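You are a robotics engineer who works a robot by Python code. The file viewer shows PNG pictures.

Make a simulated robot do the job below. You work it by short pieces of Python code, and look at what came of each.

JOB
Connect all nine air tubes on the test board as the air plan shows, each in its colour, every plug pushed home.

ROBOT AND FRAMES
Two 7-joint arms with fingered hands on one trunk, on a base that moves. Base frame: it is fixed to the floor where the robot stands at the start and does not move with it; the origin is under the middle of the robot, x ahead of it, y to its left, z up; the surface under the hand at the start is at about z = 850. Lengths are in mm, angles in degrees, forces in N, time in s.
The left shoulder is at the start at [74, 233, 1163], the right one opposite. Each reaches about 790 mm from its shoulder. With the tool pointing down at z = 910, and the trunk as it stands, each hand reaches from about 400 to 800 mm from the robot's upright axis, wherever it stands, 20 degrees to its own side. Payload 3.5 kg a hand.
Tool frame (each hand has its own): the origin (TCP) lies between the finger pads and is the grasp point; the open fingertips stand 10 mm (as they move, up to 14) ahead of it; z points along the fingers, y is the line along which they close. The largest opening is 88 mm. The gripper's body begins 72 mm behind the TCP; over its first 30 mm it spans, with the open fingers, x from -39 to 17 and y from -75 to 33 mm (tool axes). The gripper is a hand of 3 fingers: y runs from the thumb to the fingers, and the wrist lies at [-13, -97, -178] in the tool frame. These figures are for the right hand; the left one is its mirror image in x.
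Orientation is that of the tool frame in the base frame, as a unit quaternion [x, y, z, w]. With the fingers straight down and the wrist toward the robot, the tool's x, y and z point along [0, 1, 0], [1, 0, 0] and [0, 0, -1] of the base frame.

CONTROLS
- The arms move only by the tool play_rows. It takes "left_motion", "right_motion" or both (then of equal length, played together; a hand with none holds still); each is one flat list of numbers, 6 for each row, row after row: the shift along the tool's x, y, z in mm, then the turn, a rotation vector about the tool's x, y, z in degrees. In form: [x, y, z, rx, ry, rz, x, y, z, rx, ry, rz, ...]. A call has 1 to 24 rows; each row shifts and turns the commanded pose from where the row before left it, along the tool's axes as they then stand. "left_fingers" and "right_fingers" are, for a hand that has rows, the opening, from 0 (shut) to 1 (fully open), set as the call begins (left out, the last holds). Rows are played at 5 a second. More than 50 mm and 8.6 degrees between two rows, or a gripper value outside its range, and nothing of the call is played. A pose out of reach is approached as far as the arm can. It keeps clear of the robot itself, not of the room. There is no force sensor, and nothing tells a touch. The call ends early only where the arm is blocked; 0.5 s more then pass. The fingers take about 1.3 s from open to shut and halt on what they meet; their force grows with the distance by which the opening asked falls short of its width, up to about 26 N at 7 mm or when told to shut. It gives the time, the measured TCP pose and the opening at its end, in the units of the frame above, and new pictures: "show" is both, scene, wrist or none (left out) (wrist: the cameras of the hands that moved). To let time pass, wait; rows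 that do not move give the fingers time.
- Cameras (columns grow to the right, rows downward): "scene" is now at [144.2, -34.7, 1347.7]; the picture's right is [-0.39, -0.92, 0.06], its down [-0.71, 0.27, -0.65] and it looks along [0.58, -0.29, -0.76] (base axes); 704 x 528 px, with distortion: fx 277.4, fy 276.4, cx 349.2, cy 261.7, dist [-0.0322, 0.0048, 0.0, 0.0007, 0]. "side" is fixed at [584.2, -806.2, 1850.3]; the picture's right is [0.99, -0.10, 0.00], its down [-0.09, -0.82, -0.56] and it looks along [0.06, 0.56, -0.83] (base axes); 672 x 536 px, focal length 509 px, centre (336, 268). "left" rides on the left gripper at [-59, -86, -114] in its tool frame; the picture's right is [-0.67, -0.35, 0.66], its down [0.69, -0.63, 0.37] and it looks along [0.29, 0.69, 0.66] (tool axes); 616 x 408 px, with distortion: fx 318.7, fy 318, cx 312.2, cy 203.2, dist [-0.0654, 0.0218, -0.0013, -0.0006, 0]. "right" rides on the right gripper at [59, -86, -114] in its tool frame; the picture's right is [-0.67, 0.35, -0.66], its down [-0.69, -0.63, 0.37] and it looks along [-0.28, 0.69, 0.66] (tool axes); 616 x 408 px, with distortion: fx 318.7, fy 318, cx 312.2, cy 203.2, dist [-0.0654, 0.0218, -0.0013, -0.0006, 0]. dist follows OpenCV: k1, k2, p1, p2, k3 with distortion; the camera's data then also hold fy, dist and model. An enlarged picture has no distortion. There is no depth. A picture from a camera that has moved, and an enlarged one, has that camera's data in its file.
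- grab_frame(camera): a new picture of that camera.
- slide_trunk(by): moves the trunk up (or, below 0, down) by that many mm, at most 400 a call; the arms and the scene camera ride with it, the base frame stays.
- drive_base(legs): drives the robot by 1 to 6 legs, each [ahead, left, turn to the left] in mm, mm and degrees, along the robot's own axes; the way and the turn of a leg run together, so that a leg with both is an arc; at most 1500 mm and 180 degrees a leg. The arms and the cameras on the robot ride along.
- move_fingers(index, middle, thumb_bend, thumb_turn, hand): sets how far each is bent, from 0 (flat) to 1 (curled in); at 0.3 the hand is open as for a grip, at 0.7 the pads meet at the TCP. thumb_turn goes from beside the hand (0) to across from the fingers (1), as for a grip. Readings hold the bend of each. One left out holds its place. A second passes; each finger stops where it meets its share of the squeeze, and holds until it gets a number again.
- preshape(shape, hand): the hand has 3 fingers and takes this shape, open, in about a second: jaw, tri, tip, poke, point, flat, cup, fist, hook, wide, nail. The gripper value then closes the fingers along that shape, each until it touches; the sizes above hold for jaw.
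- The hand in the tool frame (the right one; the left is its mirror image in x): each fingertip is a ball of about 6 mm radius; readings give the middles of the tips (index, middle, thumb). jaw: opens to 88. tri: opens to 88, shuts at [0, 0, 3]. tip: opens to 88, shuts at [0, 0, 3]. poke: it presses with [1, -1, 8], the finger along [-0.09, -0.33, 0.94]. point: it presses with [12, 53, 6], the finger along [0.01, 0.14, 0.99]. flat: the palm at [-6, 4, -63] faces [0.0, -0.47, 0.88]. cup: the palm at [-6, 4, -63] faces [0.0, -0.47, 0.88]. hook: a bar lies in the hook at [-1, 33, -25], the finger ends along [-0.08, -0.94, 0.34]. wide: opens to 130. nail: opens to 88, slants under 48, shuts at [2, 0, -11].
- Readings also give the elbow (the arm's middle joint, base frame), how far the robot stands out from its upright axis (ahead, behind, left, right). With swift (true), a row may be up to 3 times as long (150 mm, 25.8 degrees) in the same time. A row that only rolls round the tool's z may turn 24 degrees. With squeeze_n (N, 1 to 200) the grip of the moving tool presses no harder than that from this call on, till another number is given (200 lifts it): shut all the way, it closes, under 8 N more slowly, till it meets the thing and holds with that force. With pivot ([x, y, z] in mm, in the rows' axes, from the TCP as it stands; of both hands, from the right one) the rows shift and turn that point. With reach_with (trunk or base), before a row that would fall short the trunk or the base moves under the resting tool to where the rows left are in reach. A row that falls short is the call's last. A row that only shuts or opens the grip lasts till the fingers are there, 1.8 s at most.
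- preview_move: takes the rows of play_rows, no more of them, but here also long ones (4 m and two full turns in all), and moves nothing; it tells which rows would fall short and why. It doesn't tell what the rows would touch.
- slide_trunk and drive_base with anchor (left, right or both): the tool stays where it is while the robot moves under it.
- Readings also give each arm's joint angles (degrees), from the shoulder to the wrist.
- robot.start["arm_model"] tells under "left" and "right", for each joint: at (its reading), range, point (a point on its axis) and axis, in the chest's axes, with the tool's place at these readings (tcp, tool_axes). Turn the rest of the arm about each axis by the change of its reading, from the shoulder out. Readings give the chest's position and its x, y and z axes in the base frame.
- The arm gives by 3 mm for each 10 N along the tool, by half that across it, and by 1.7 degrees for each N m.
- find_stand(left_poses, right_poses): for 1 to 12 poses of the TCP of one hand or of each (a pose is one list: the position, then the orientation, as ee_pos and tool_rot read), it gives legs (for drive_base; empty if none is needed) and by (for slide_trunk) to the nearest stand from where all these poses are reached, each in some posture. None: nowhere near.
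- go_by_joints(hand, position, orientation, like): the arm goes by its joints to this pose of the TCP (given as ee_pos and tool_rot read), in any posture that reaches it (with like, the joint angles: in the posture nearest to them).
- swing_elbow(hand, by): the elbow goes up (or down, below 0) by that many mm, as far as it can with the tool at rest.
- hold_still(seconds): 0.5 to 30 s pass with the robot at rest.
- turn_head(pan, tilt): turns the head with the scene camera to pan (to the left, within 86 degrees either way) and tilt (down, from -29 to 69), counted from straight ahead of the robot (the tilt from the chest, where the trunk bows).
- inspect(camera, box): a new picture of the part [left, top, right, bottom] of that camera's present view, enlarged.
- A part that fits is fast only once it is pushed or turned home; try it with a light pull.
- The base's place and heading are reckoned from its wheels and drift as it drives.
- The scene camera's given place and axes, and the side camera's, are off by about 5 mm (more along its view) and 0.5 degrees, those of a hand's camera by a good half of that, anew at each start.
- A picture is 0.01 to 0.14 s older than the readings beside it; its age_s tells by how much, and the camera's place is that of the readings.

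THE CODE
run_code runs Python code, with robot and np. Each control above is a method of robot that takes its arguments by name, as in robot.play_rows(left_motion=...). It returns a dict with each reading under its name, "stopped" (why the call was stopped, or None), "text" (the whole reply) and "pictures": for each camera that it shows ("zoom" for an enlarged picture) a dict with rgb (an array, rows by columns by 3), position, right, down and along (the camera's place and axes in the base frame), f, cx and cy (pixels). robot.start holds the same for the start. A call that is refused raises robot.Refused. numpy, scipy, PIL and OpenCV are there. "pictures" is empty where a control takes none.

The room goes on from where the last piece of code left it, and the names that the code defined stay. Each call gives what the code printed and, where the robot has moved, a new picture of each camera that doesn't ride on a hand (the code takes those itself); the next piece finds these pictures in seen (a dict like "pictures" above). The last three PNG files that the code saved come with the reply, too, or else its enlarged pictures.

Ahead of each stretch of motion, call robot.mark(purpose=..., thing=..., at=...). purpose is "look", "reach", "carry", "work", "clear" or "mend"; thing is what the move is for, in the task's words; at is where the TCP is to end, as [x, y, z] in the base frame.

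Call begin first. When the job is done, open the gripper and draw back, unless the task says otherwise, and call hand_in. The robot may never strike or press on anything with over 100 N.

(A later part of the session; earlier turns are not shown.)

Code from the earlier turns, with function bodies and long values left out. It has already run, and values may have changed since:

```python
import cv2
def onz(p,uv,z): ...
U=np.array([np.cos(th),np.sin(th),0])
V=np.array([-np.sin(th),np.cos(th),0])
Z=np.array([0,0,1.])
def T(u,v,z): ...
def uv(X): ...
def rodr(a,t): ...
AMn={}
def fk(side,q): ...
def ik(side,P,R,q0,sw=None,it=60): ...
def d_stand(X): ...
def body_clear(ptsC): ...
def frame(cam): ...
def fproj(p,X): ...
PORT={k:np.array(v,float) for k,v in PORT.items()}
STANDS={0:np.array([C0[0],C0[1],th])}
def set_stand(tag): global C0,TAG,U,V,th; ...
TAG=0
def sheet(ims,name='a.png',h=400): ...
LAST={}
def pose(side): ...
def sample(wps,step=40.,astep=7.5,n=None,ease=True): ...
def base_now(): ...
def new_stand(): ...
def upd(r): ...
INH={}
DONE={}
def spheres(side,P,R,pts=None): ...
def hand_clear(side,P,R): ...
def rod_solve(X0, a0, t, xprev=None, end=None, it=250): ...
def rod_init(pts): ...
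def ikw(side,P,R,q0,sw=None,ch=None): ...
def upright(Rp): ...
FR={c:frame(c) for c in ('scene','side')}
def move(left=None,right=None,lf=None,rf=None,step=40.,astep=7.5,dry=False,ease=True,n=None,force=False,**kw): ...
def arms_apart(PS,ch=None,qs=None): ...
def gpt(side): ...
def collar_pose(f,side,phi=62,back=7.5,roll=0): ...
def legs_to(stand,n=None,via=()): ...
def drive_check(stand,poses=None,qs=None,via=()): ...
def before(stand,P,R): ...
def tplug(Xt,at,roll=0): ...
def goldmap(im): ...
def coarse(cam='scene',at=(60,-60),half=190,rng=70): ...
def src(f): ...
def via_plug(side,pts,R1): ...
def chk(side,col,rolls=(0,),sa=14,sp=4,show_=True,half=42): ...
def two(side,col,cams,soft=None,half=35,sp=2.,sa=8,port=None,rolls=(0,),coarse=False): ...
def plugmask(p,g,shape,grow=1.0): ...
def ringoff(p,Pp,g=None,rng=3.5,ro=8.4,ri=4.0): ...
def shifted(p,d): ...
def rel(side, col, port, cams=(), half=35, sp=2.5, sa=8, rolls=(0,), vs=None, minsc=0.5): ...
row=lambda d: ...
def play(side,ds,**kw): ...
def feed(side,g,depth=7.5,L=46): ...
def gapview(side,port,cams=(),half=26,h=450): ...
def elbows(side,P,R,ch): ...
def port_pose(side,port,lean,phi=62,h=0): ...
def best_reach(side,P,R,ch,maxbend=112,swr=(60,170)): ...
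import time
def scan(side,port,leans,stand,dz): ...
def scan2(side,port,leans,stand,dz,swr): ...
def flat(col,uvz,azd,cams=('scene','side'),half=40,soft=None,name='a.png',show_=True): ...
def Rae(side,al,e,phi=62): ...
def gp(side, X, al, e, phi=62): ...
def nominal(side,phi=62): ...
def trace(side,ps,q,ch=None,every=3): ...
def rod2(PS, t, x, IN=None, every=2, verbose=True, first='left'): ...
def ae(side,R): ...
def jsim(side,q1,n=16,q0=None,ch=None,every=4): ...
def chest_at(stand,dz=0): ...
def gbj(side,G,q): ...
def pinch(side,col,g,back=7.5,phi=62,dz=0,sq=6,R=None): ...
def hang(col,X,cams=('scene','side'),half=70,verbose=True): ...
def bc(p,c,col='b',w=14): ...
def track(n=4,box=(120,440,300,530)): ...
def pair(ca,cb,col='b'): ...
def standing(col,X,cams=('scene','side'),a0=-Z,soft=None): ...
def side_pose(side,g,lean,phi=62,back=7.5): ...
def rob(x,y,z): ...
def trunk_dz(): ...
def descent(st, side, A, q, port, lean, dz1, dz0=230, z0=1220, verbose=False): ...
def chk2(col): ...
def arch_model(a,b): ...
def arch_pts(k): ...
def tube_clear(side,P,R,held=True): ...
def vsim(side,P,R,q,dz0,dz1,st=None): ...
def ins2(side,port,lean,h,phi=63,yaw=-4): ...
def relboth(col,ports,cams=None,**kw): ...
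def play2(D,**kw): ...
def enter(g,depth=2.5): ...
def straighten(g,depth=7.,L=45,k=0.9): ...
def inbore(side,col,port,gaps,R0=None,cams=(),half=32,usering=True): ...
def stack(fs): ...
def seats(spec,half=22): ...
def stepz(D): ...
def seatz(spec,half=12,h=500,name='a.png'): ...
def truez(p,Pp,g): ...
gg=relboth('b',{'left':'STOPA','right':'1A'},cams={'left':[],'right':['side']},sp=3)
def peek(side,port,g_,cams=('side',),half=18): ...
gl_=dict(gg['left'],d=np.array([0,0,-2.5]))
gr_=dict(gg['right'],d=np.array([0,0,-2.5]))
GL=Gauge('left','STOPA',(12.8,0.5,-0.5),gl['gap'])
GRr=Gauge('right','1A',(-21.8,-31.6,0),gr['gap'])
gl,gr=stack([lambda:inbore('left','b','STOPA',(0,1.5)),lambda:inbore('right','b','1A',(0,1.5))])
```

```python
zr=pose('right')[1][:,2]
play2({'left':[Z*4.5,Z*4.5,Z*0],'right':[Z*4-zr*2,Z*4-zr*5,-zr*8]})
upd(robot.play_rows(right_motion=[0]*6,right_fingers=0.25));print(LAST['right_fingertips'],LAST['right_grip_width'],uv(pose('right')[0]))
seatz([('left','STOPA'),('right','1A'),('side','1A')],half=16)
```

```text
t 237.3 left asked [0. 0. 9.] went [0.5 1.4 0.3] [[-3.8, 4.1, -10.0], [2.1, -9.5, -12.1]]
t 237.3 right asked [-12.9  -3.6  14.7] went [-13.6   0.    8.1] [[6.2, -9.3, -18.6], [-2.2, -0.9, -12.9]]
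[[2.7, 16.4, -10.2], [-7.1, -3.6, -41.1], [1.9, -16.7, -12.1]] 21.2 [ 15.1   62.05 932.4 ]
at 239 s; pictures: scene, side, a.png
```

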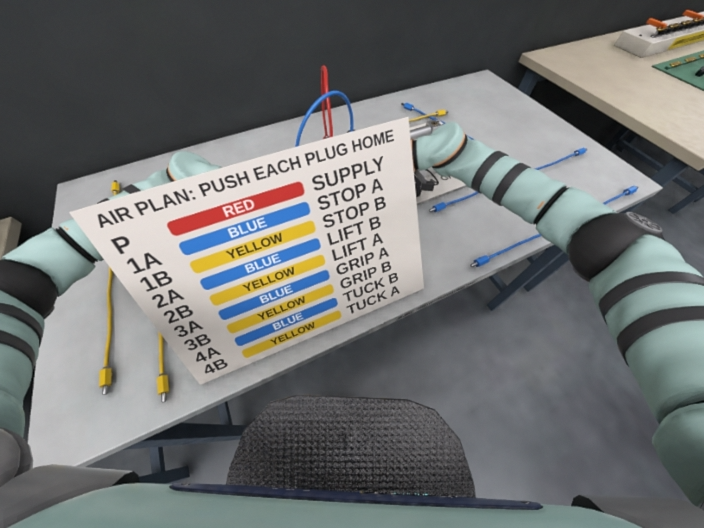

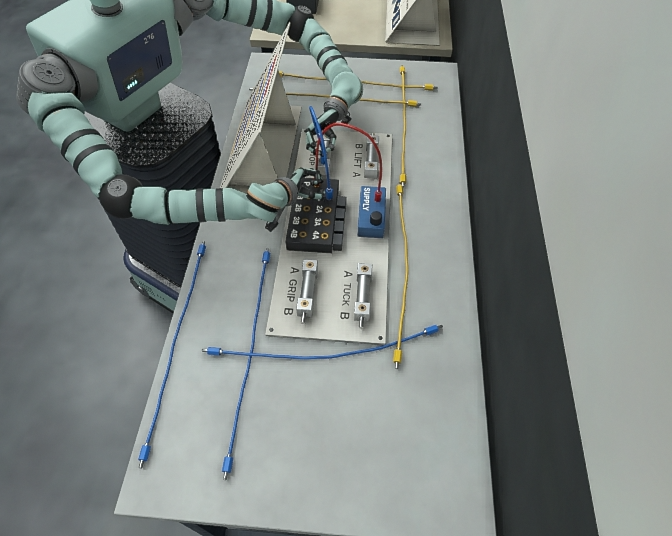

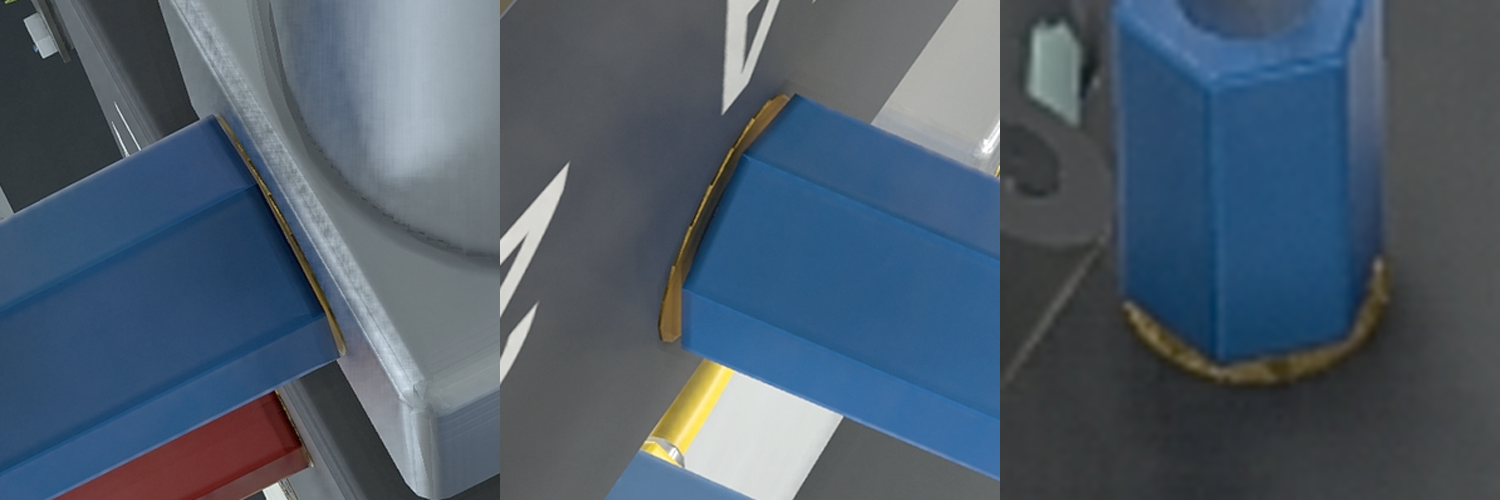

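```python
INH['right']=nominal('right')
gr=inbore('right','b','1A',(0.7,),cams=['side'],R0=gr['R'])
gU=dict(X=T(*PORT['1A'])+Z*13.7-(gr['off'][0][0]*FR['right']['right']+gr['off'][0][1]*FR['right']['down'])*0,a=-Z,R=upright(gr['R']))
robot.mark(purpose='mend',thing='blue plug in 1A',at=[float(v) for v in side_pose('right',gU,196)[0]])
g2=pinch('right','b',gU,R=Rae('right',196,-90,62),sq=14,back=7.8)
```

```text
right 1A gap 0.8 a [0.014, -0.005, -1.0] soft [0.8, 0.8]  centre [15.91 -5.95 18.95] phi 62.1 yaw -4.3 off-flat 8 tips in plug [[-17.5, -22.2, -26.9], [-22.0, 10.7, -26.0]] inl 0.75 n 71
right t 239.5 at [ 33.54  65.22 929.5 ] miss [-0.2  -0.07  1.98] 0.67 deg grip 22.7 q [ 76  30 -62  54 -56  56  14] elbow [-374.  -92. 1063.]
[[3.1, 5.2, -10.5], [-6.7, -2.9, -44.9], [1.7, -10.1, -12.1]]
 [ 24.77  61.29 907.78] a [-0.002, -0.024, -1.0] tip [ 24.72  60.63 880.39] inl 0.94 n 35 sc 14.1 sd [0.53 0.45 0.15] [0.77 1.11 0.79] off [[0.0, 0.0]]
  centre [21.7  -2.35 -0.23] phi 62.8 yaw -1.5 off-flat 7 tips in plug [[-0.2, -7.0, -21.4], [-2.0, 8.2, -23.0]] inl 0.94 n 35
at 242 s; pictures: scene, side, a.png
```

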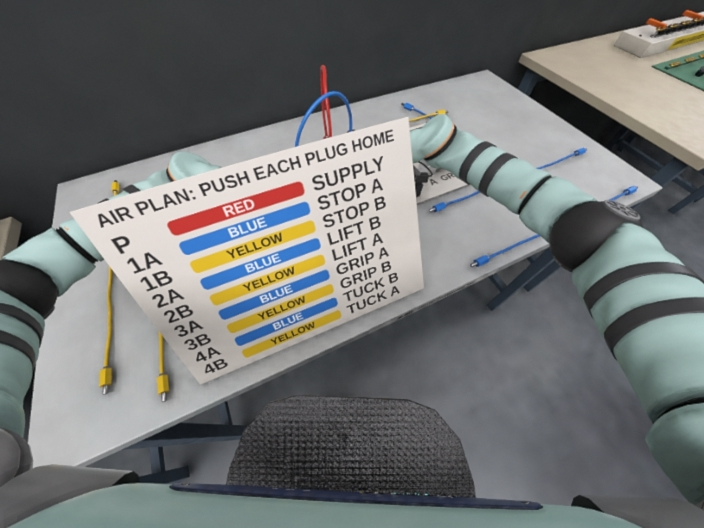

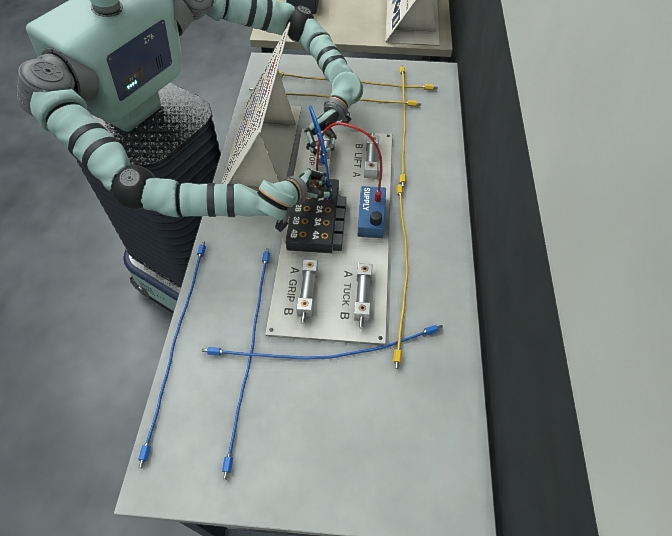

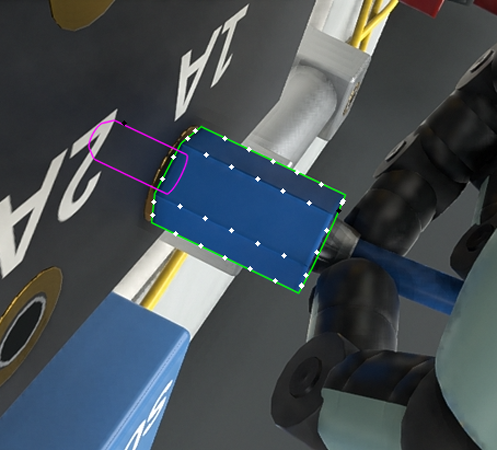

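```python
robot.mark(purpose='work',thing='blue plugs in 1A and STOP A',at=[float(v) for v in pose('right')[0]])
play2({'right':[-Z*3.5,-Z*3.5,Z*0]});seatz([('right','1A')],name='b.png',h=350)
play2({'right':[Z*4.5,Z*3],'left':[Z*1,Z*1]})
seatz([('left','STOPA'),('right','1A'),('side','1A')],h=400)
```

```text
t 243.1 right asked [ 0.  0. -7.] went [ 0.7  0.2 -1.6] [[3.1, 5.2, -10.5], [1.0, -9.3, -11.7]]
t 244.6 right asked [0.  0.  7.5] went [ 0.3 -1.5  2.9] [[3.1, 5.2, -10.5], [2.6, -10.4, -11.9]]
t 244.6 left asked [0. 0. 2.] went [ 0.1 -0.3  1.2] [[-3.0, 3.2, -8.7], [3.1, -9.2, -11.6]]
at 245 s; pictures: scene, side, b.png, a.png
```

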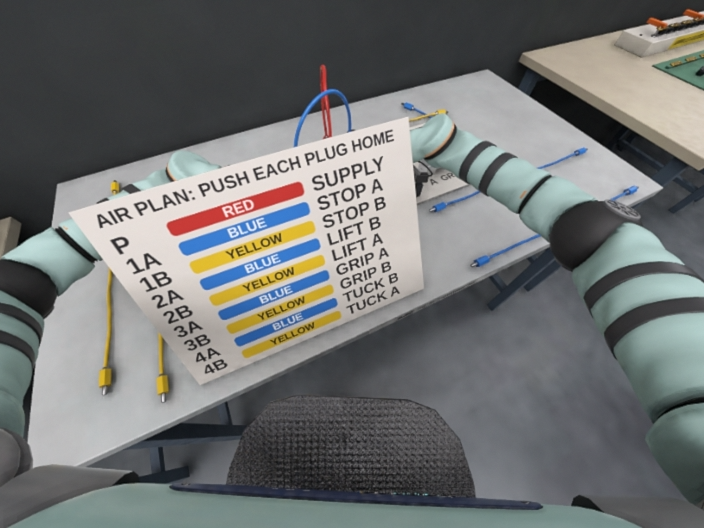

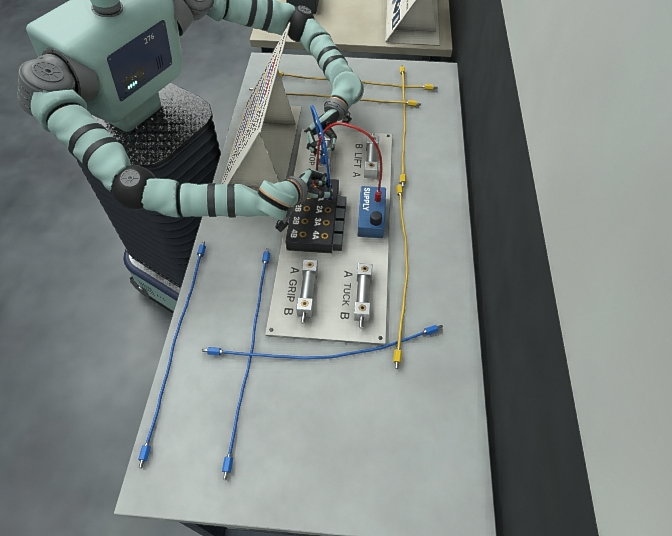

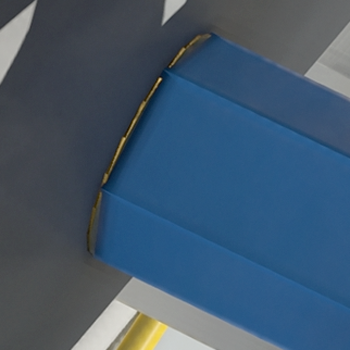

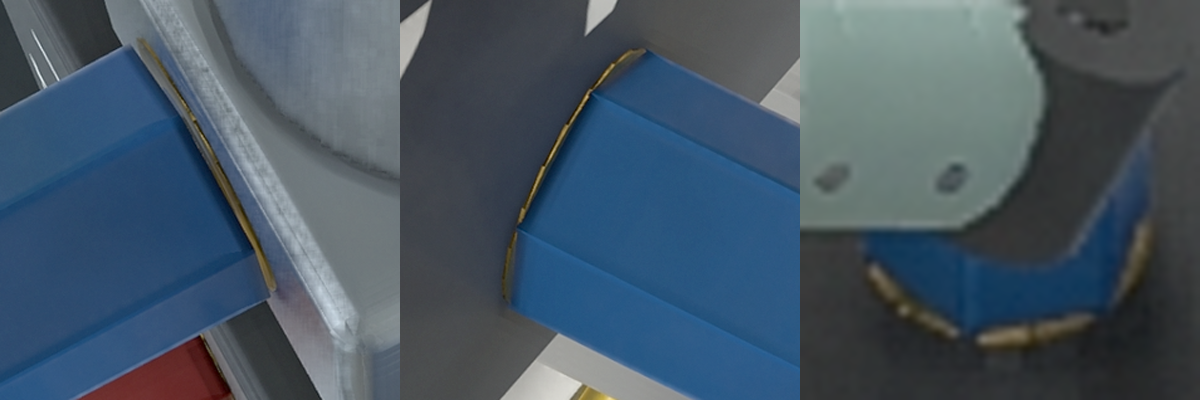

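```python
play2({'left':[-Z*3.5,-Z*4,Z*0,Z*5]})
seatz([('left','STOPA'),('right','1A')],h=450)
```

```text
t 245.8 left asked [ 0.   0.  -2.5] went [0.2 0.5 0. ] [[-3.0, 3.2, -8.7], [3.1, -9.2, -11.6]]
at 246 s; pictures: scene, side, a.png
```

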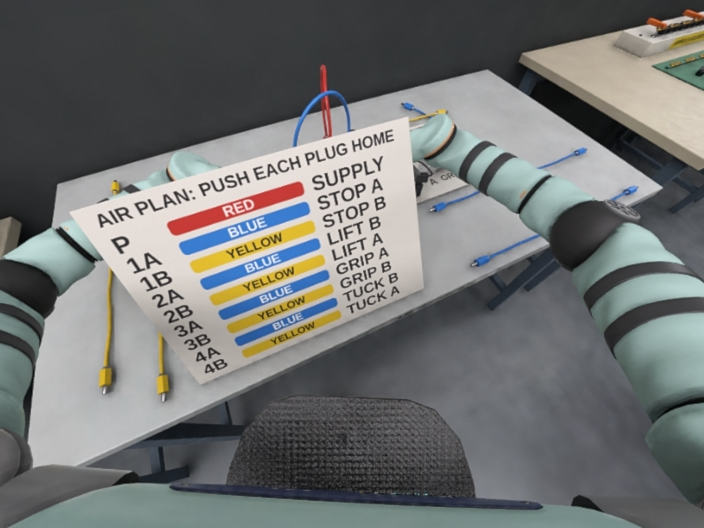

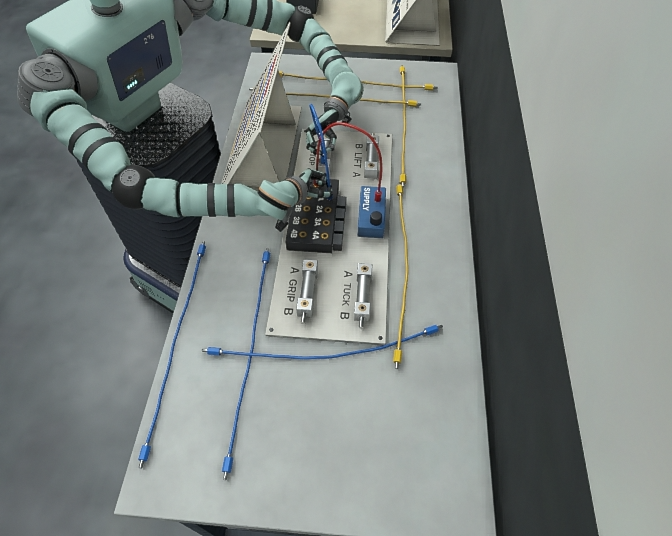

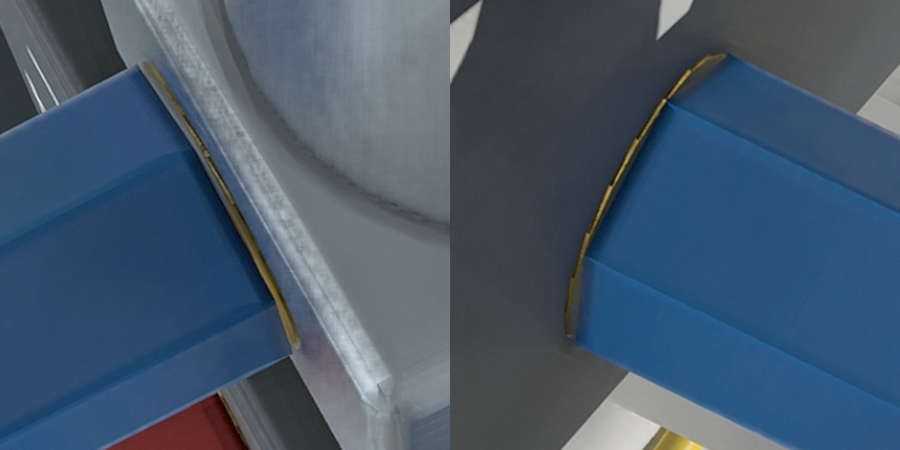

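```python
DONE['1A']='b';DONE['STOPA']='b';arch_model('1A','STOPA')
(PL,RL),(PR,RR)=pose('left'),pose('right')
WL=[(PL-RL[:,2]*22,RL),(PL-RL[:,2]*50+U*22+Z*15,RL)];WR=[(PR-RR[:,2]*20,RR),(PR-RR[:,2]*26-V*22+Z*8,RR),(PR-RR[:,2]*20-V*55+Z*30,RR)]
PS=move(left=WL,right=WR,dry=True,step=18);print([tube_clear('right',*p,held=False) for p in PS['right']])
robot.mark(purpose='clear',thing='blue tube 1A - STOP A',at=[float(v) for v in WR[-1][0]])
upd(robot.play_rows(left_motion=[0]*6,right_motion=[0]*6,left_fingers=0.25,right_fingers=0.25))
move(left=WL,right=WR,step=18)
seatz([('left','STOPA'),('right','1A'),('side','1A'),('side','P'),('side','SUP')],h=330,half=16)
ql=vsim('left',*pose('left'),np.array(LAST['left_joint angles']),0,225);qr=vsim('right',*pose('right'),np.array(LAST['right_joint angles']),0,225)
F=frame('side');print([uv(onz(F,c,850)).round() for c in ((388,44),(437,42),(251,50),(453,55))])
```

```text
sim left rows 6 stand 57 table 38 board 11 lim 54 body 277 err 0.2 dq 2 (part 14) q [ 49.  62. -43.  88. -51.  65.   6.] sw 77
sim right rows 6 stand 67 table 65 board 7 lim 53 body 226 err 0.2 dq 5 (part 9) q [ 77.  37. -61.  55. -55.  64.  12.] sw 80
arms apart 86
[{'P': (0, 9), '1A': (8, 11)}, {'P': (9, 9), '1A': (21, 11)}, {'P': (24, 9), '1A': (22, 10)}, {'P': (38, 9), '1A': (22, 10)}, {'P': (52, 9), '1A': (26, 15)}, {'P': (59, 9), '1A': (29, 15)}]
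left t 249.4 at [  6.27 223.34 958.  ] miss [ 0.15  0.52 -1.44] 0.12 deg grip 22.2 q [ 49  62 -43  89 -51  65   6] elbow [-119.  635. 1050.]
right t 249.4 at [ 16.97   6.65 967.6 ] miss [-0.32  1.16 -0.33] 0.19 deg grip 22.2 q [ 77  38 -61  56 -56  63  13] elbow [-393. -121. 1086.]
vsim left stand 43 err 0.0 lim 56 [ 49.  53. -49.  71. -53.  73.  -2.]
vsim right stand 59 err 11.5 lim 0 [ 82.   7. -78.   2. -44.  96. -19.]
[array([156., 803., 850.]), array([321., 829., 850.]), array([-297.,  729.,  850.]), array([372., 760., 850.])]
at 249 s; pictures: scene, side, a.png
```

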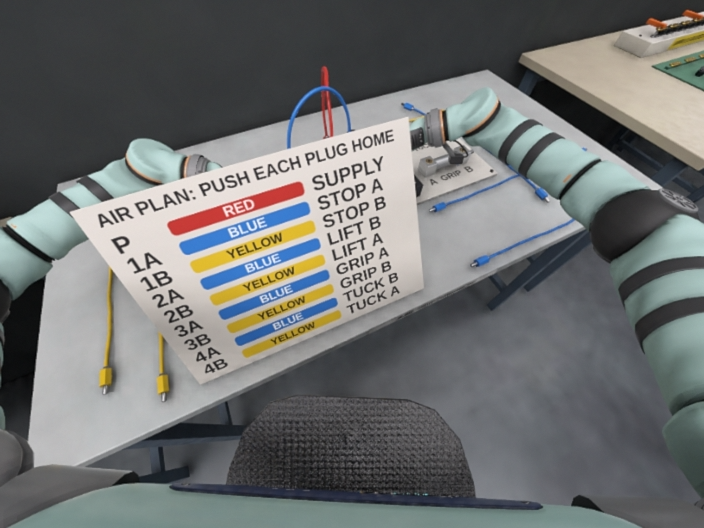

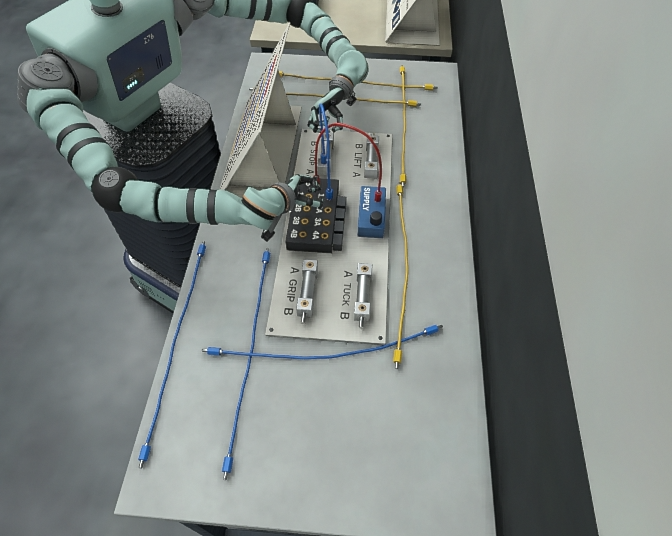

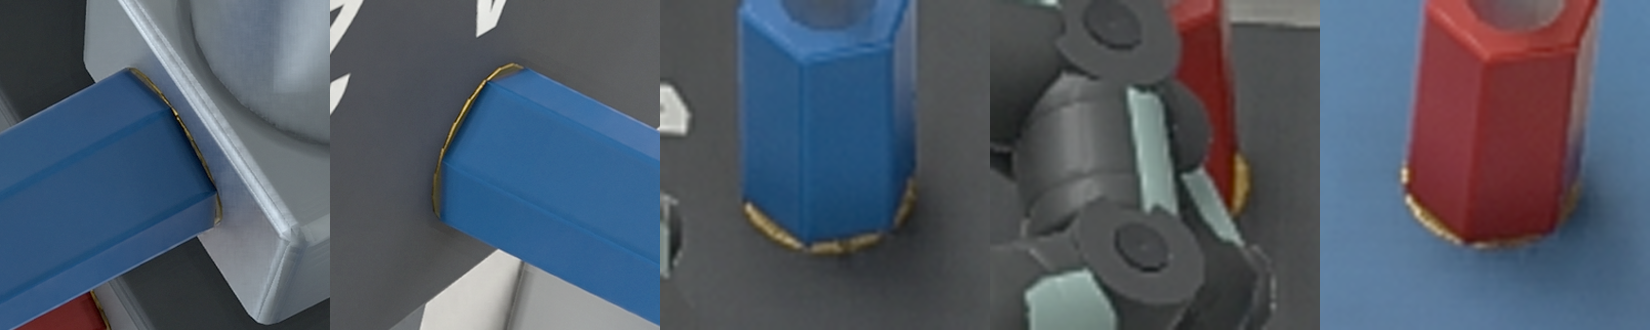

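```python
gY=flat('y',(-240,516),180,cams=('scene',))
INH['left']=nominal('left',68);INH['right']=nominal('right')
G=collar_pose(gY,'left',62);print(hand_clear('left',*G))
def plan_two(st,G,hangXY,e_top=40,al=175,leanR=175,final=((545,130,137),(605,-20,217)),z=1215,dz=225,ql=(75,84,-114,113,-24,23,99),swl=115,show_=4,rod=True):
    ch=chest_at(st,dz);qp=ikw('left',*G,ql,swl,ch);X=uv(G[0]+G[1]@gpt('left'));a0=ae('left',G[1])[0]%360;top=np.r_[np.array(hangXY)+42*np.array([np.cos(np.radians(al)),np.sin(np.radians(al))]),1318]
    mix=lambda k,zz:(*(X[:2]*(1-k)+top[:2]*k),zz)
    W1=[gp('left',mix(0,885),a0,1),gp('left',mix(.15,960),a0*.9+al*.1,12),gp('left',mix(.45,1080),(a0+al)/2,26),gp('left',mix(.8,1220),al,e_top-4),gp('left',top,al,e_top)]
    ps1=sample([G]+W1,30,7);print('left lift');Q1=trace('left',ps1,qp,ch,show_)
    GR=gp('right',(*hangXY,897),leanR,-90);qr=ikw('right',*GR,[66,29,-87,91,-57,25,43],80,ch)
    rb=lambda x,y:np.r_[np.array(st[:2])+rodr(Z,np.radians(st[2]))[:2,:2]@[x,y],z];FL,FR_=rb(*final[0][:2]),rb(*final[1][:2]);lf,lr=final[0][2]+st[2],final[1][2]+st[2]
    R0=np.r_[hangXY,897.];WL=[];WR=[]
    for k,e,ka,dh,dv in((.25,10,.15,125,350),(.5,-30,.45,195,245),(.78,-68,.8,190,95)):
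        Xr=R0+(FR_-R0)*[k**1.3,k**1.3,k];a_=al+(lf-al)*ka;dirn=al+((np.degrees(np.arctan2(*(FL-FR_)[1::-1]))-al+180)%360-180)*ka
        WR.append(gp('right',Xr,leanR+(lr-leanR)*k,-90));WL.append(gp('left',Xr+[dh*np.cos(np.radians(dirn)),dh*np.sin(np.radians(dirn)),dv],a_,e))
    WL.append(gp('left',FL,lf,-90));WR.append(gp('right',FR_,lr,-90))
    N=max(len(sample([W1[-1]]+WL,30,6.5)),len(sample([GR]+WR,30,6.5)));PS={'left':sample([W1[-1]]+WL,30,6.5,N),'right':sample([GR]+WR,30,6.5,N)}
    print('left flip');trace('left',PS['left'],Q1[-1],ch,show_);print('right');trace('right',[GR]+PS['right'],qr,ch,show_);print('apart %.0f'%arms_apart(PS,ch,{'left':Q1[-1],'right':qr}))
    if rod:
        X,a=W1[-1][0]+W1[-1][1]@INH['left'][0],W1[-1][1]@INH['left'][1][:,2];X2=T(*hangXY,877);t=rod_init([X,X-a*60-Z*20,X2+Z*200,X2]);t,x=rod_solve(X,a,t,None,end=(X2,-Z),it=800);rod2(PS,t,x,every=4)
    return dict(W1=W1,WL=WL,WR=WR,GR=GR,qp=qp,qr=qr)
PL_=plan_two((-560,740,-30),G,(-170,600))
```

```text
[-237.22  513.79  857.26] a [-0.998, 0.053, -0.014] tip [-264.58  515.25  856.89] inl 0.94 n 35 sc 9.4 sd [0.58 0.59 1.3 ] [1.5  0.91 1.39] off [[0.0, 0.0]]
board 155 (part 8) stand 29
ik miss 1.8
left lift
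   0 [-219.  510.  863.] [  63    1 -138   26   13   50   87] sw 144 lim 9 stand 23 body 128 e 0
   4 [-221.  530.  980.] [  80   16 -134   56   16   57   89] sw 146 lim 13 stand 29 body 194 e 0
   8 [-221.  556. 1095.] [  92   28 -134   72   15   68   92] sw 147 lim 13 stand 72 body 218 e 0
   12 [-220.  582. 1211.] [ 104   38 -135   84   12   77   97] sw 147 lim 12 stand 140 body 228 e 0
   16 [-220.  601. 1313.] [ 116   46 -136   90   10   85  103] sw 146 lim 11 stand 228 body 236 e 0
left flip
   0 [-227.  601. 1314.] [ 118   46 -136   93   11   82  103] sw 146 lim 11 stand 233 body 235 e 0
   4 [-271.  607. 1318.] [ 134   47 -138  107   10   62  101] sw 149 lim 9 stand 270 body 213 e 0
   8 [-269.  641. 1309.] [ 143   52 -140  118    2   48   93] sw 149 lim 7 stand 290 body 193 e 0
   12 [-246.  666. 1288.] [ 146   60 -143  129   -5   30   82] sw 144 lim 4 stand 290 body 173 e 0
   16 [-166.  661. 1253.] [ 127   71 -134  124  -16   25   58] sw 132 lim 13 stand 243 body 218 e 0
   20 [ -75.  624. 1224.] [  93   72 -106  103  -16   37   17] sw 118 lim 41 stand 190 body 278 e 0
   23 [ -23.  571. 1213.] [ 80  59 -94  79 -15  54  -6] sw 111 lim 53 stand 156 body 277 e 0
right
   0 [-161.  602.  895.] [  43   17  -91   66 -102  -15   91] sw 80 lim 40 stand 59 body 125 e 0
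   4 [-148.  584.  949.] [ 46  24 -85  77 -99  -6  84] sw 80 lim 47 stand 58 body 153 e 0
   8 [-129.  557. 1007.] [ 58  31 -92  83 -99  -8  97] sw 94 lim 54 stand 42 body 194 e 0
   12 [-107.  525. 1063.] [  75   34 -106   84 -105  -18  124] sw 114 lim 41 stand 14 body 227 e 0
   16 [ -84.  491. 1116.] [  88   35 -116   80 -111  -29  147] sw 128 lim 25 stand 7 body 232 e 0
   20 [ -60.  456. 1168.] [  96   34 -124   73 -116  -40  168] sw 138 lim 4 stand 62 body 225 e 0
   24 [ -38.  424. 1213.] [ 107   25 -147   62  -94  -63  172] sw 163 lim 0 stand 93 body 201 e 27
apart 103
   0 chord 455 top 1334 hands 31 23 torque left phi 12 all 12; other phi -3 all 3 miss 3.3
   4 chord 412 top 1333 hands 30 24 torque left phi 8 all 8; other phi -8 all 8 miss 4.5
   8 chord 365 top 1319 hands 30 25 torque left phi 8 all 8; other phi -11 all 11 miss 4.6
   12 chord 322 top 1320 hands 30 26 torque left phi 7 all 7; other phi -10 all 11 miss 4.4
   16 chord 255 top 1337 hands 30 26 torque left phi 4 all 5; other phi -9 all 13 miss 4.3
   20 chord 201 top 1364 hands 29 25 torque left phi -0 all 5; other phi -4 all 10 miss 3.8
   23 chord 164 top 1386 hands 27 24 torque left phi -5 all 6; other phi -0 all 7 miss 3.4
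at 249 s; pictures: a.png
```

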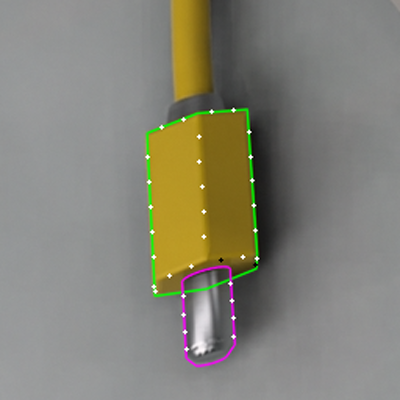

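```python
code='''
def margins(side,ps,q,ch):
    pc,Rc=ch;lim=AMn[side]['lim'];w=dict(lim=1e9,q6=1e9,q6max=0,stand=1e9,body=1e9,err=0,elb=1e9);q=np.array(q,float)
    for P,R in ps:
        q,e=ik(side,Rc.T@(P-pc),Rc.T@R,q,None,25);pts=fk(side,q)[2];S=spheres(side,P,R,pts@Rc.T+pc)
        w=dict(lim=min(w['lim'],np.minimum(q-lim[:,0],lim[:,1]-q).min()),q6=min(w['q6'],q[5]),q6max=max(w['q6max'],q[5]),stand=min(w['stand'],(d_stand(S[:,:3])-S[:,3]).min()),body=min(w['body'],body_clear(pts)),err=max(w['err'],e),elb=min(w['elb'],q[3]))
    return {k:int(round(v)) for k,v in w.items()},q
def lift_path(side,G,hangXY,al,e_top=40,ztop=1318):
    X=uv(G[0]+G[1]@gpt(side));a0=al+(ae(side,G[1])[0]-al+180)%360-180;top=np.r_[np.array(hangXY)+42*np.array([np.cos(np.radians(al)),np.sin(np.radians(al))]),ztop]
    mix=lambda k,zz:(*(X[:2]*(1-k)+top[:2]*k),zz)
    return [gp(side,mix(0.02,885),a0,1),gp(side,mix(.15,960),a0*.9+al*.1,12),gp(side,mix(.45,1080),(a0+al)/2,26),gp(side,mix(.8,1220),al,e_top-4),gp(side,top,al,e_top)]
def flip_path(first,X2,al,lean2,F1,l1,F2,l2,pw=2.):
    # the first hand bends its end over while the second lifts its own; F1, F2: where the pinches end, l1, l2: their leans
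    o='right' if first=='left' else 'left';X2=np.array(X2,float);F1=np.array(F1,float);F2=np.array(F2,float);W={first:[],o:[]};d1=al+(np.degrees(np.arctan2(*(F1-F2)[1::-1]))-al+180)%360-180
    for k,e,ka,dh,dv in((.25,10,.15,115,350),(.5,-30,.45,180,245),(.78,-68,.8,185,95)):
        Xr=X2+(F2-X2)*[k**pw,k**pw,k];dn=np.radians(al+(d1-al)*ka)
        W[o].append(gp(o,Xr,lean2+(l2-lean2)*k,-90));W[first].append(gp(first,Xr+[dh*np.cos(dn),dh*np.sin(dn),dv],al+(l1-al)*ka,e))
    W[first].append(gp(first,F1,l1,-90));W[o].append(gp(o,F2,l2,-90));return W
def rb(st,x,y,z): return np.r_[np.array(st[:2])+rodr(Z,np.radians(st[2]))[:2,:2]@[x,y],z]
'''
open('lib_g3.py','a').write(code);exec(code)
t0=time.time();out=[]
for dz in (130,):
  for hd in (-35,-45,-55):
    for v in (680,740,800):
      for hx in ((-170,590),(-120,600),(-190,640)):
        st=(-560,v,hd);ch=chest_at(st,dz);pc,Rc=ch
        qp,e=ik('left',Rc.T@(G[0]-pc),Rc.T@G[1],[75,60,-100,90,-24,35,99],110,60)
        if e>1: continue
        W1=lift_path('left',G,hx,170);m1,q1=margins('left',sample([G]+W1,50,10),qp,ch)
        for lr in (235+hd,):
            GR=gp('right',(*hx,897),lr,-90);qr,e=ik('right',Rc.T@(GR[0]-pc),Rc.T@GR[1],[66,29,-87,91,-57,25,43],75,60)
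            W=flip_path('left',(*hx,897),170,lr,rb(st,545,130,1120),137+hd,rb(st,605,-20,1120),217+hd)
            W=flip_path('left',(*hx,897),170,lr,rb(st,545,130,1200),137+hd,rb(st,605,-20,1200),220+hd)
            m2,q2=margins('left',sample([W1[-1]]+W['left'],50,10),q1,ch);m3,q3=margins('right',[GR]+sample([GR]+W['right'],50,10),qr,ch)
            sc=min(min(m['lim'],m['q6'],m['stand']/1.5,118-m['q6max'],30-m['err']*10) for m in (m1,m2,m3));out.append((sc,st,hx,lr,m1,m2,m3))
print(time.time()-t0)
for o in sorted(out,key=lambda o:-o[0])[:5]: print(o[:4],*o[4:],sep='\n   ')
```

```text
5.155983209609985
(9.333333333333334, (-560, 800, -35), (-190, 640), 200)
   {'lim': 29, 'q6': 35, 'q6max': 78, 'stand': 14, 'body': 195, 'err': 0, 'elb': 56}
   {'lim': 13, 'q6': 46, 'q6max': 76, 'stand': 154, 'body': 189, 'err': 0, 'elb': 82}
   {'lim': 48, 'q6': 24, 'q6max': 55, 'stand': 26, 'body': 172, 'err': 0, 'elb': 62}
(8, (-560, 800, -45), (-190, 640), 190)
   {'lim': 22, 'q6': 25, 'q6max': 73, 'stand': 14, 'body': 232, 'err': 0, 'elb': 72}
   {'lim': 8, 'q6': 47, 'q6max': 71, 'stand': 92, 'body': 180, 'err': 0, 'elb': 82}
   {'lim': 39, 'q6': 13, 'q6max': 53, 'stand': 37, 'body': 150, 'err': 0, 'elb': 62}
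(7.333333333333333, (-560, 740, -35), (-190, 640), 200)
   {'lim': 29, 'q6': 28, 'q6max': 81, 'stand': 14, 'body': 225, 'err': 0, 'elb': 73}
   {'lim': 9, 'q6': 48, 'q6max': 79, 'stand': 112, 'body': 183, 'err': 0, 'elb': 82}
   {'lim': 43, 'q6': 11, 'q6max': 54, 'stand': 11, 'body': 153, 'err': 0, 'elb': 62}
(7.333333333333333, (-560, 800, -55), (-120, 600), 180)
   {'lim': 24, 'q6': 18, 'q6max': 84, 'stand': 12, 'body': 257, 'err': 0, 'elb': 83}
   {'lim': 13, 'q6': 52, 'q6max': 83, 'stand': 76, 'body': 221, 'err': 0, 'elb': 81}
   {'lim': 11, 'q6': 19, 'q6max': 52, 'stand': 11, 'body': 90, 'err': 0, 'elb': 27}
(6.666666666666667, (-560, 740, -45), (-170, 590), 190)
   {'lim': 22, 'q6': 20, 'q6max': 78, 'stand': 10, 'body': 245, 'err': 0, 'elb': 85}
   {'lim': 10, 'q6': 49, 'q6max': 76, 'stand': 80, 'body': 191, 'err': 0, 'elb': 82}
   {'lim': 35, 'q6': 14, 'q6max': 53, 'stand': 15, 'body': 144, 'err': 0, 'elb': 62}
at 249 s; pictures: none, as the robot has not moved
```

```python
code='''
def lift_path(side,G,hangXY,al,e_top=40,ztop=1318,away=(0,0)):
    X=uv(G[0]+G[1]@gpt(side));a0=al+(ae(side,G[1])[0]-al+180)%360-180;top=np.r_[np.array(hangXY)+42*np.array([np.cos(np.radians(al)),np.sin(np.radians(al))]),ztop];aw=np.array(away,float)
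    mix=lambda k,zz,w:(*(X[:2]*(1-k)+top[:2]*k+aw*w),zz)
    return [gp(side,mix(0.02,885,.2),a0,1),gp(side,mix(.15,960,.8),a0*.85+al*.15,12),gp(side,mix(.45,1080,1),(a0+al)/2,26),gp(side,mix(.8,1220,.4),al,e_top-4),gp(side,top,al,e_top)]
'''
open('lib_g3.py','a').write(code);exec(code)
t0=time.time();out=[]
for dz in (140,225):
  for hd in (-40,-50,-60):
    for v in (760,810,860):
      for hx in ((-220,565),(-170,570),(-190,650)):
        st=(-570,v,hd);ch=chest_at(st,dz);pc,Rc=ch
        qp,e=ik('left',Rc.T@(G[0]-pc),Rc.T@G[1],[75,60,-100,90,-24,35,99],105,60)
        if e>1: continue
        al=205+hd;W1=lift_path('left',G,hx,al,away=(0,35));m1,q1=margins('left',sample([G]+W1,50,10),qp,ch)
        for lr in (232+hd,242+hd):
            GR=gp('right',(*hx,897),lr,-90);qr,e=ik('right',Rc.T@(GR[0]-pc),Rc.T@GR[1],[66,29,-87,91,-57,25,43],75,60)
            W=flip_path('left',(*hx,897),al,lr,rb(st,545,130,1210),137+hd,rb(st,605,-20,1210),220+hd,pw=1.6)
            m2,q2=margins('left',sample([W1[-1]]+W['left'],50,10),q1,ch);m3,q3=margins('right',[GR]+sample([GR]+W['right'],50,10),qr,ch)
            sc=min(min(m['lim'],m['q6'],m['stand'],118-m['q6max'],30-m['err']*10) for m in (m1,m2,m3));out.append((sc,dz,st,hx,lr,m1,m2,m3))
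print(time.time()-t0)
for o in sorted(out,key=lambda o:-o[0])[:7]: print(o[:5],*o[5:],sep='\n   ')
```

```text
18.516818523406982
(24, 140, (-570, 860, -50), (-220, 565), 182)
   {'lim': 30, 'q6': 31, 'q6max': 89, 'stand': 24, 'body': 217, 'err': 0, 'elb': 58}
   {'lim': 24, 'q6': 51, 'q6max': 87, 'stand': 107, 'body': 221, 'err': 0, 'elb': 80}
   {'lim': 42, 'q6': 34, 'q6max': 55, 'stand': 44, 'body': 163, 'err': 0, 'elb': 58}
(24, 140, (-570, 860, -50), (-220, 565), 192)
   {'lim': 30, 'q6': 31, 'q6max': 89, 'stand': 24, 'body': 217, 'err': 0, 'elb': 58}
   {'lim': 24, 'q6': 51, 'q6max': 87, 'stand': 107, 'body': 221, 'err': 0, 'elb': 80}
   {'lim': 37, 'q6': 46, 'q6max': 63, 'stand': 42, 'body': 152, 'err': 0, 'elb': 45}
(21, 140, (-570, 810, -40), (-220, 565), 192)
   {'lim': 25, 'q6': 35, 'q6max': 78, 'stand': 24, 'body': 204, 'err': 0, 'elb': 57}
   {'lim': 21, 'q6': 48, 'q6max': 77, 'stand': 131, 'body': 203, 'err': 0, 'elb': 81}
   {'lim': 50, 'q6': 34, 'q6max': 56, 'stand': 28, 'body': 183, 'err': 0, 'elb': 62}
(21, 140, (-570, 810, -40), (-220, 565), 202)
   {'lim': 25, 'q6': 35, 'q6max': 78, 'stand': 24, 'body': 204, 'err': 0, 'elb': 57}
   {'lim': 21, 'q6': 48, 'q6max': 77, 'stand': 131, 'body': 203, 'err': 0, 'elb': 81}
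   {'lim': 47, 'q6': 46, 'q6max': 59, 'stand': 26, 'body': 177, 'err': 0, 'elb': 61}
(20, 140, (-570, 860, -60), (-220, 565), 172)
   {'lim': 28, 'q6': 23, 'q6max': 98, 'stand': 24, 'body': 253, 'err': 0, 'elb': 73}
   {'lim': 22, 'q6': 56, 'q6max': 95, 'stand': 95, 'body': 229, 'err': 0, 'elb': 81}
   {'lim': 31, 'q6': 25, 'q6max': 53, 'stand': 50, 'body': 135, 'err': 0, 'elb': 53}
(20, 140, (-570, 860, -60), (-220, 565), 182)
   {'lim': 28, 'q6': 23, 'q6max': 98, 'stand': 24, 'body': 253, 'err': 0, 'elb': 73}
   {'lim': 22, 'q6': 56, 'q6max': 95, 'stand': 95, 'body': 229, 'err': 0, 'elb': 81}
   {'lim': 26, 'q6': 37, 'q6max': 57, 'stand': 48, 'body': 123, 'err': 0, 'elb': 38}
(19, 140, (-570, 810, -50), (-220, 565), 182)
   {'lim': 27, 'q6': 26, 'q6max': 86, 'stand': 24, 'body': 241, 'err': 0, 'elb': 72}
   {'lim': 19, 'q6': 53, 'q6max': 84, 'stand': 90, 'body': 211, 'err': 0, 'elb': 81}
   {'lim': 41, 'q6': 24, 'q6max': 54, 'stand': 37, 'body': 160, 'err': 0, 'elb': 62}
at 249 s; pictures: none, as the robot has not moved
```

```python
WL=[gp('left',(25,245,1010),105,-88,64),gp('left',(25,255,1075),108,-85,62)];WR=[gp('right',(-5,-5,1020),194,-90),gp('right',(-25,-15,1075),192,-90)]
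PS=move(left=WL,right=WR,dry=True,step=30);print([tube_clear('right',*p,held=False) for p in PS['right']],[tube_clear('left',*p,held=False) for p in PS['left']])
ql=trace('left',PS['left'],LAST['left_joint angles'],every=0)[-1];qr=trace('right',PS['right'],LAST['right_joint angles'],every=0)[-1]
vsim('left',*WL[-1],ql,0,140);vsim('right',*WR[-1],qr,0,140)
```

```text
sim left rows 5 stand 67 table 89 board 58 lim 55 body 294 err 0.3 dq 6 (part 15) q [ 68.  73. -47.  89. -57.  75.  25.] sw 80
sim right rows 5 stand 40 table 114 board 62 lim 56 body 243 err 0.3 dq 5 (part 15) q [ 83.  51. -60.  74. -56.  57.  32.] sw 83
arms apart 184
[{'P': (60, 9), '1A': (31, 15)}, {'P': (63, 9), '1A': (38, 15)}, {'P': (69, 9), '1A': (47, 15)}, {'P': (78, 15), '1A': (59, 15)}, {'P': (83, 15), '1A': (67, 15)}] [{'P': (119, 15), '1A': (33, 10)}, {'P': (126, 15), '1A': (35, 15)}, {'P': (131, 15), '1A': (40, 15)}, {'P': (136, 15), '1A': (48, 15)}, {'P': (140, 15), '1A': (54, 15)}]
vsim left stand 75 err 0.2 lim 55 [ 66.  62. -53.  74. -60.  81.  17.]
vsim right stand 40 err 0.3 lim 51 [ 78.  39. -63.  53. -55.  67.  19.]
at 249 s; pictures: none, as the robot has not moved
```

```python
robot.mark(purpose='reach',thing='yellow tube for 1B - STOP B, first plug',at=[float(v) for v in G[0]])
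move(left=WL,right=WR,step=30);upd(robot.slide_trunk(by=140))
STY=(-575,850,-48);o=drive_check(STY,via=[(-575,450,-32)]);print(uv(pose('left')[0]),uv(pose('right')[0]))
assert min(o['left'][0],o['right'][0])>35
def drive(stand,via=(),**kw):
    r=upd(robot.drive_base(legs=legs_to(stand,via=via),**kw));upd(robot.hold_still(seconds=0.5));print('t',LAST['time_s'],'base',base_now(),'L',uv(pose('left')[0]),'R',uv(pose('right')[0]));new_stand();return r
r=drive(STY,via=[(-575,450,-32)])
```

```text
left t 250.9 at [  26.42  245.51 1073.1 ] miss [ 1.51 -0.65  1.32] 0.16 deg grip 22.2 q [ 67  73 -46  89 -57  75  25] elbow [-101.  637. 1142.]
right t 250.9 at [ -16.35   -9.79 1071.8 ] miss [ 0.65  0.31 -0.74] 0.32 deg grip 22.2 q [ 83  52 -60  74 -56  58  32] elbow [-432. -164. 1142.]
drive [[-81.0, 87.0, -4.0], [-118.0, 162.0, -8.0], [-139.0, 144.0, -8.0]] stand/board/lowest {'left': (106, 289, 1205), 'right': (89, 287, 1194)}
[  26.17  244.75 1210.4 ] [ -15.37  -11.63 1210.5 ]
t 257.9 base [-578.44  859.24  -48.22] L [ -67.48  573.58 1212.7 ] R [-195.45  348.7  1212.3 ]
at 258 s; pictures: scene, side
```

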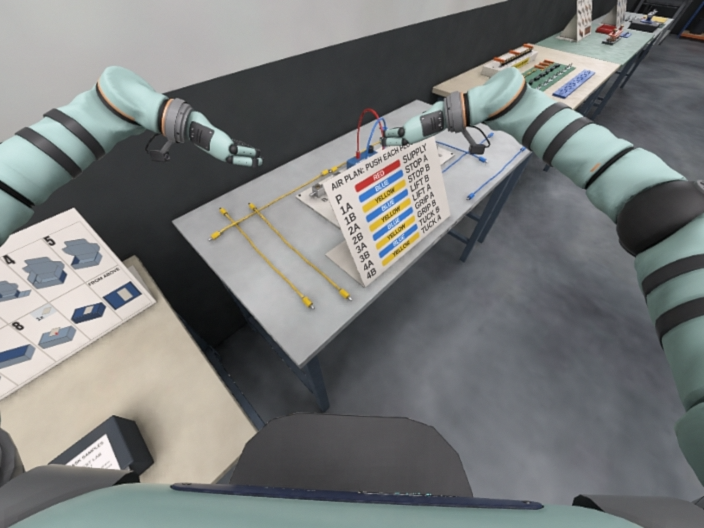

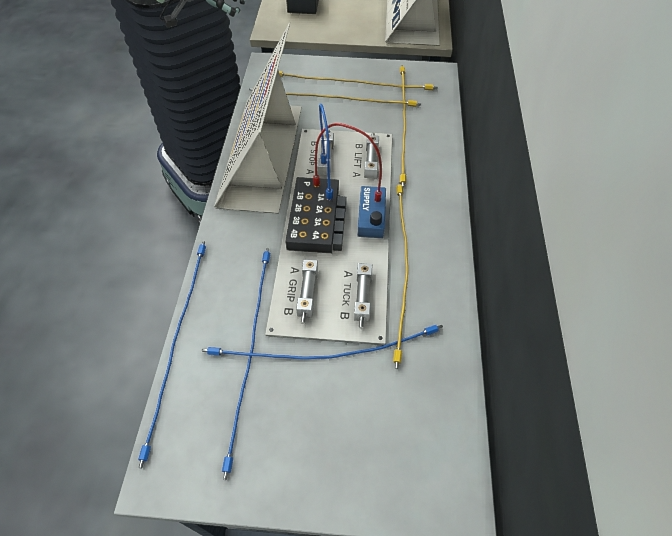

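```python
ims=[]
for c in ('left','right'):
    F=frame(c);im=np.asarray(F['rgb']).copy()
    for k in PORT:
        X=T(*PORT[k])
        if (X-F['position'])@F['along']>50:
            q=fproj(F,X)
            if abs(q).max()<2000: cv2.circle(im,(int(q[0]),int(q[1])),3,(0,255,0),1)
    ims.append(im)
sheet(ims,'b.png',408)
Yold=uv(gY['X']);gY2=flat('y',(-237,514),180,cams=('scene',),half=60)
```

```text
[-236.88  520.67  857.11] a [-0.999, 0.032, -0.005] tip [-264.26  521.54  856.96] inl 0.58 n 43 sc 3.8 sd [0.41 0.71 1.33] [1.73 1.05 1.79] off [[0.0, 0.0]]
at 258 s; pictures: b.png, a.png
```

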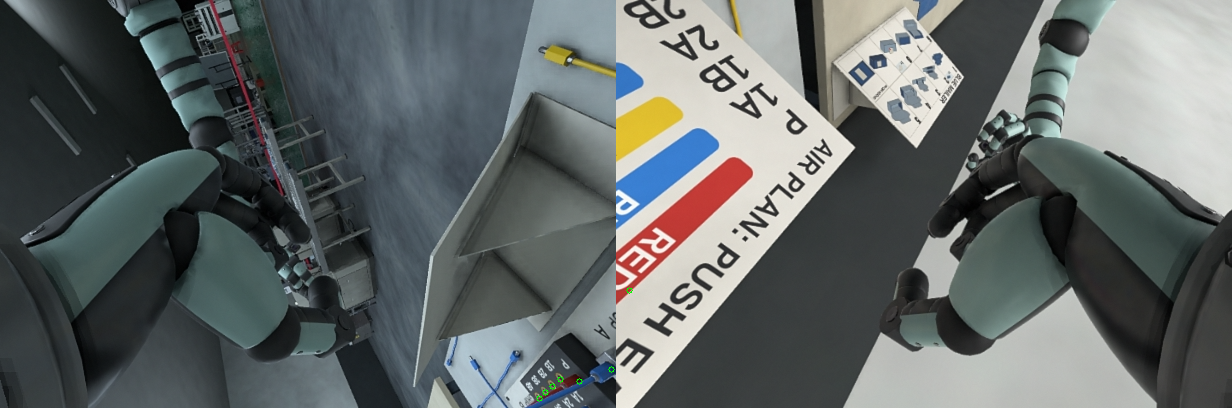

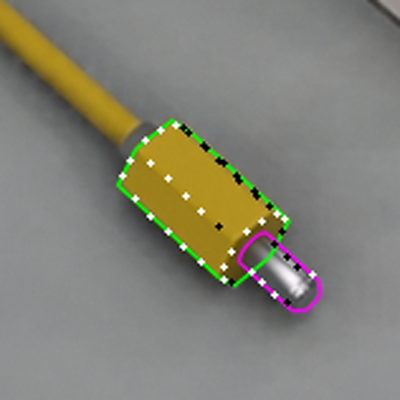

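```python
d_=gY2['X']-T(*Yold);STANDS[TAG]=STANDS[TAG]+np.r_[d_[:2],0];set_stand(TAG);print(base_now(),uv(gY2['X']))
G=collar_pose(gY2,'left',62);HX=(-220,562);LR=186;GR=gp('right',(*HX,897),LR,-90);WAIT=(GR[0]-GR[1][:,2]*85,GR[1])
WL=[gp('left',(-150,580,1130),125,-50),gp('left',(-208,550,990),165,-10),(G[0]+Z*70+V*8,G[1]),(G[0]+Z*30,G[1])]
WR=[gp('right',(-280,420,1150),178,-90),gp('right',(-310,510,1030),184,-90),WAIT]
PS=move(left=WL,right=WR,dry=True,step=35);QL=trace('left',PS['left'],LAST['left_joint angles']);QR=trace('right',PS['right'],LAST['right_joint angles']);print(uv(WAIT[0]))
```

```text
[-578.78  852.36  -48.22] [-237.22  513.79  857.11]
sim left rows 20 stand 13 table 30 board 163 lim 10 body 213 err 0.0 dq 13 (part 8) q [ 54.  32. -71.  64. -84.  41. 152.] sw 83
sim right rows 20 stand 80 table 79 board 271 lim 45 body 203 err 0.2 dq 7 (part 14) q [ 44.  38. -68.  88. -62.  41.  12.] sw 77
arms apart 75
   0 [ -74.  568. 1208.] [ 65  64 -50  80 -63  77  26] sw 80 lim 64 stand 147 body 292 e 0
   3 [-108.  574. 1176.] [ 68  69 -57  96 -72  61  64] sw 87 lim 48 stand 128 body 289 e 0
   6 [-142.  575. 1134.] [ 74  66 -67 103 -85  55 100] sw 92 lim 41 stand 109 body 272 e 0
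   9 [-171.  568. 1084.] [ 74  60 -73 101 -92  54 126] sw 94 lim 43 stand 90 body 264 e 0
   12 [-192.  559. 1035.] [ 71  53 -75  94 -92  53 143] sw 94 lim 29 stand 69 body 263 e 0
   15 [-212.  545.  973.] [ 63  46 -74  86 -89  47 157] sw 91 lim 15 stand 42 body 254 e 0
   18 [-219.  513.  895.] [ 55  34 -72  68 -85  41 156] sw 84 lim 16 stand 13 body 222 e 0
   19 [-219.  510.  878.] [ 54  32 -71  64 -84  41 152] sw 83 lim 20 stand 18 body 213 e 0
   0 [-203.  348. 1209.] [ 78  43 -60  61 -57  65  23] sw 81 lim 59 stand 132 body 251 e 0
   3 [-244.  385. 1182.] [ 70  51 -59  79 -56  58  27] sw 82 lim 65 stand 149 body 267 e 0
   6 [-272.  425. 1145.] [ 64  54 -59  91 -56  52  28] sw 83 lim 53 stand 153 body 271 e 0
   9 [-287.  465. 1101.] [ 58  54 -61  97 -57  47  27] sw 83 lim 47 stand 142 body 261 e 0
   12 [-298.  499. 1051.] [ 53  52 -63  99 -59  44  24] sw 83 lim 45 stand 126 body 245 e 0
   15 [-301.  529.  998.] [ 48  47 -66  98 -61  41  20] sw 81 lim 46 stand 106 body 227 e 0
   18 [-289.  554.  944.] [ 45  39 -68  90 -62  41  13] sw 77 lim 54 stand 83 body 207 e 0
   19 [-286.  558.  934.] [ 44  38 -68  88 -62  41  12] sw 77 lim 56 stand 80 body 203 e 0
[-286.12  558.07  934.45]
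at 258 s; pictures: none, as the robot has not moved
```

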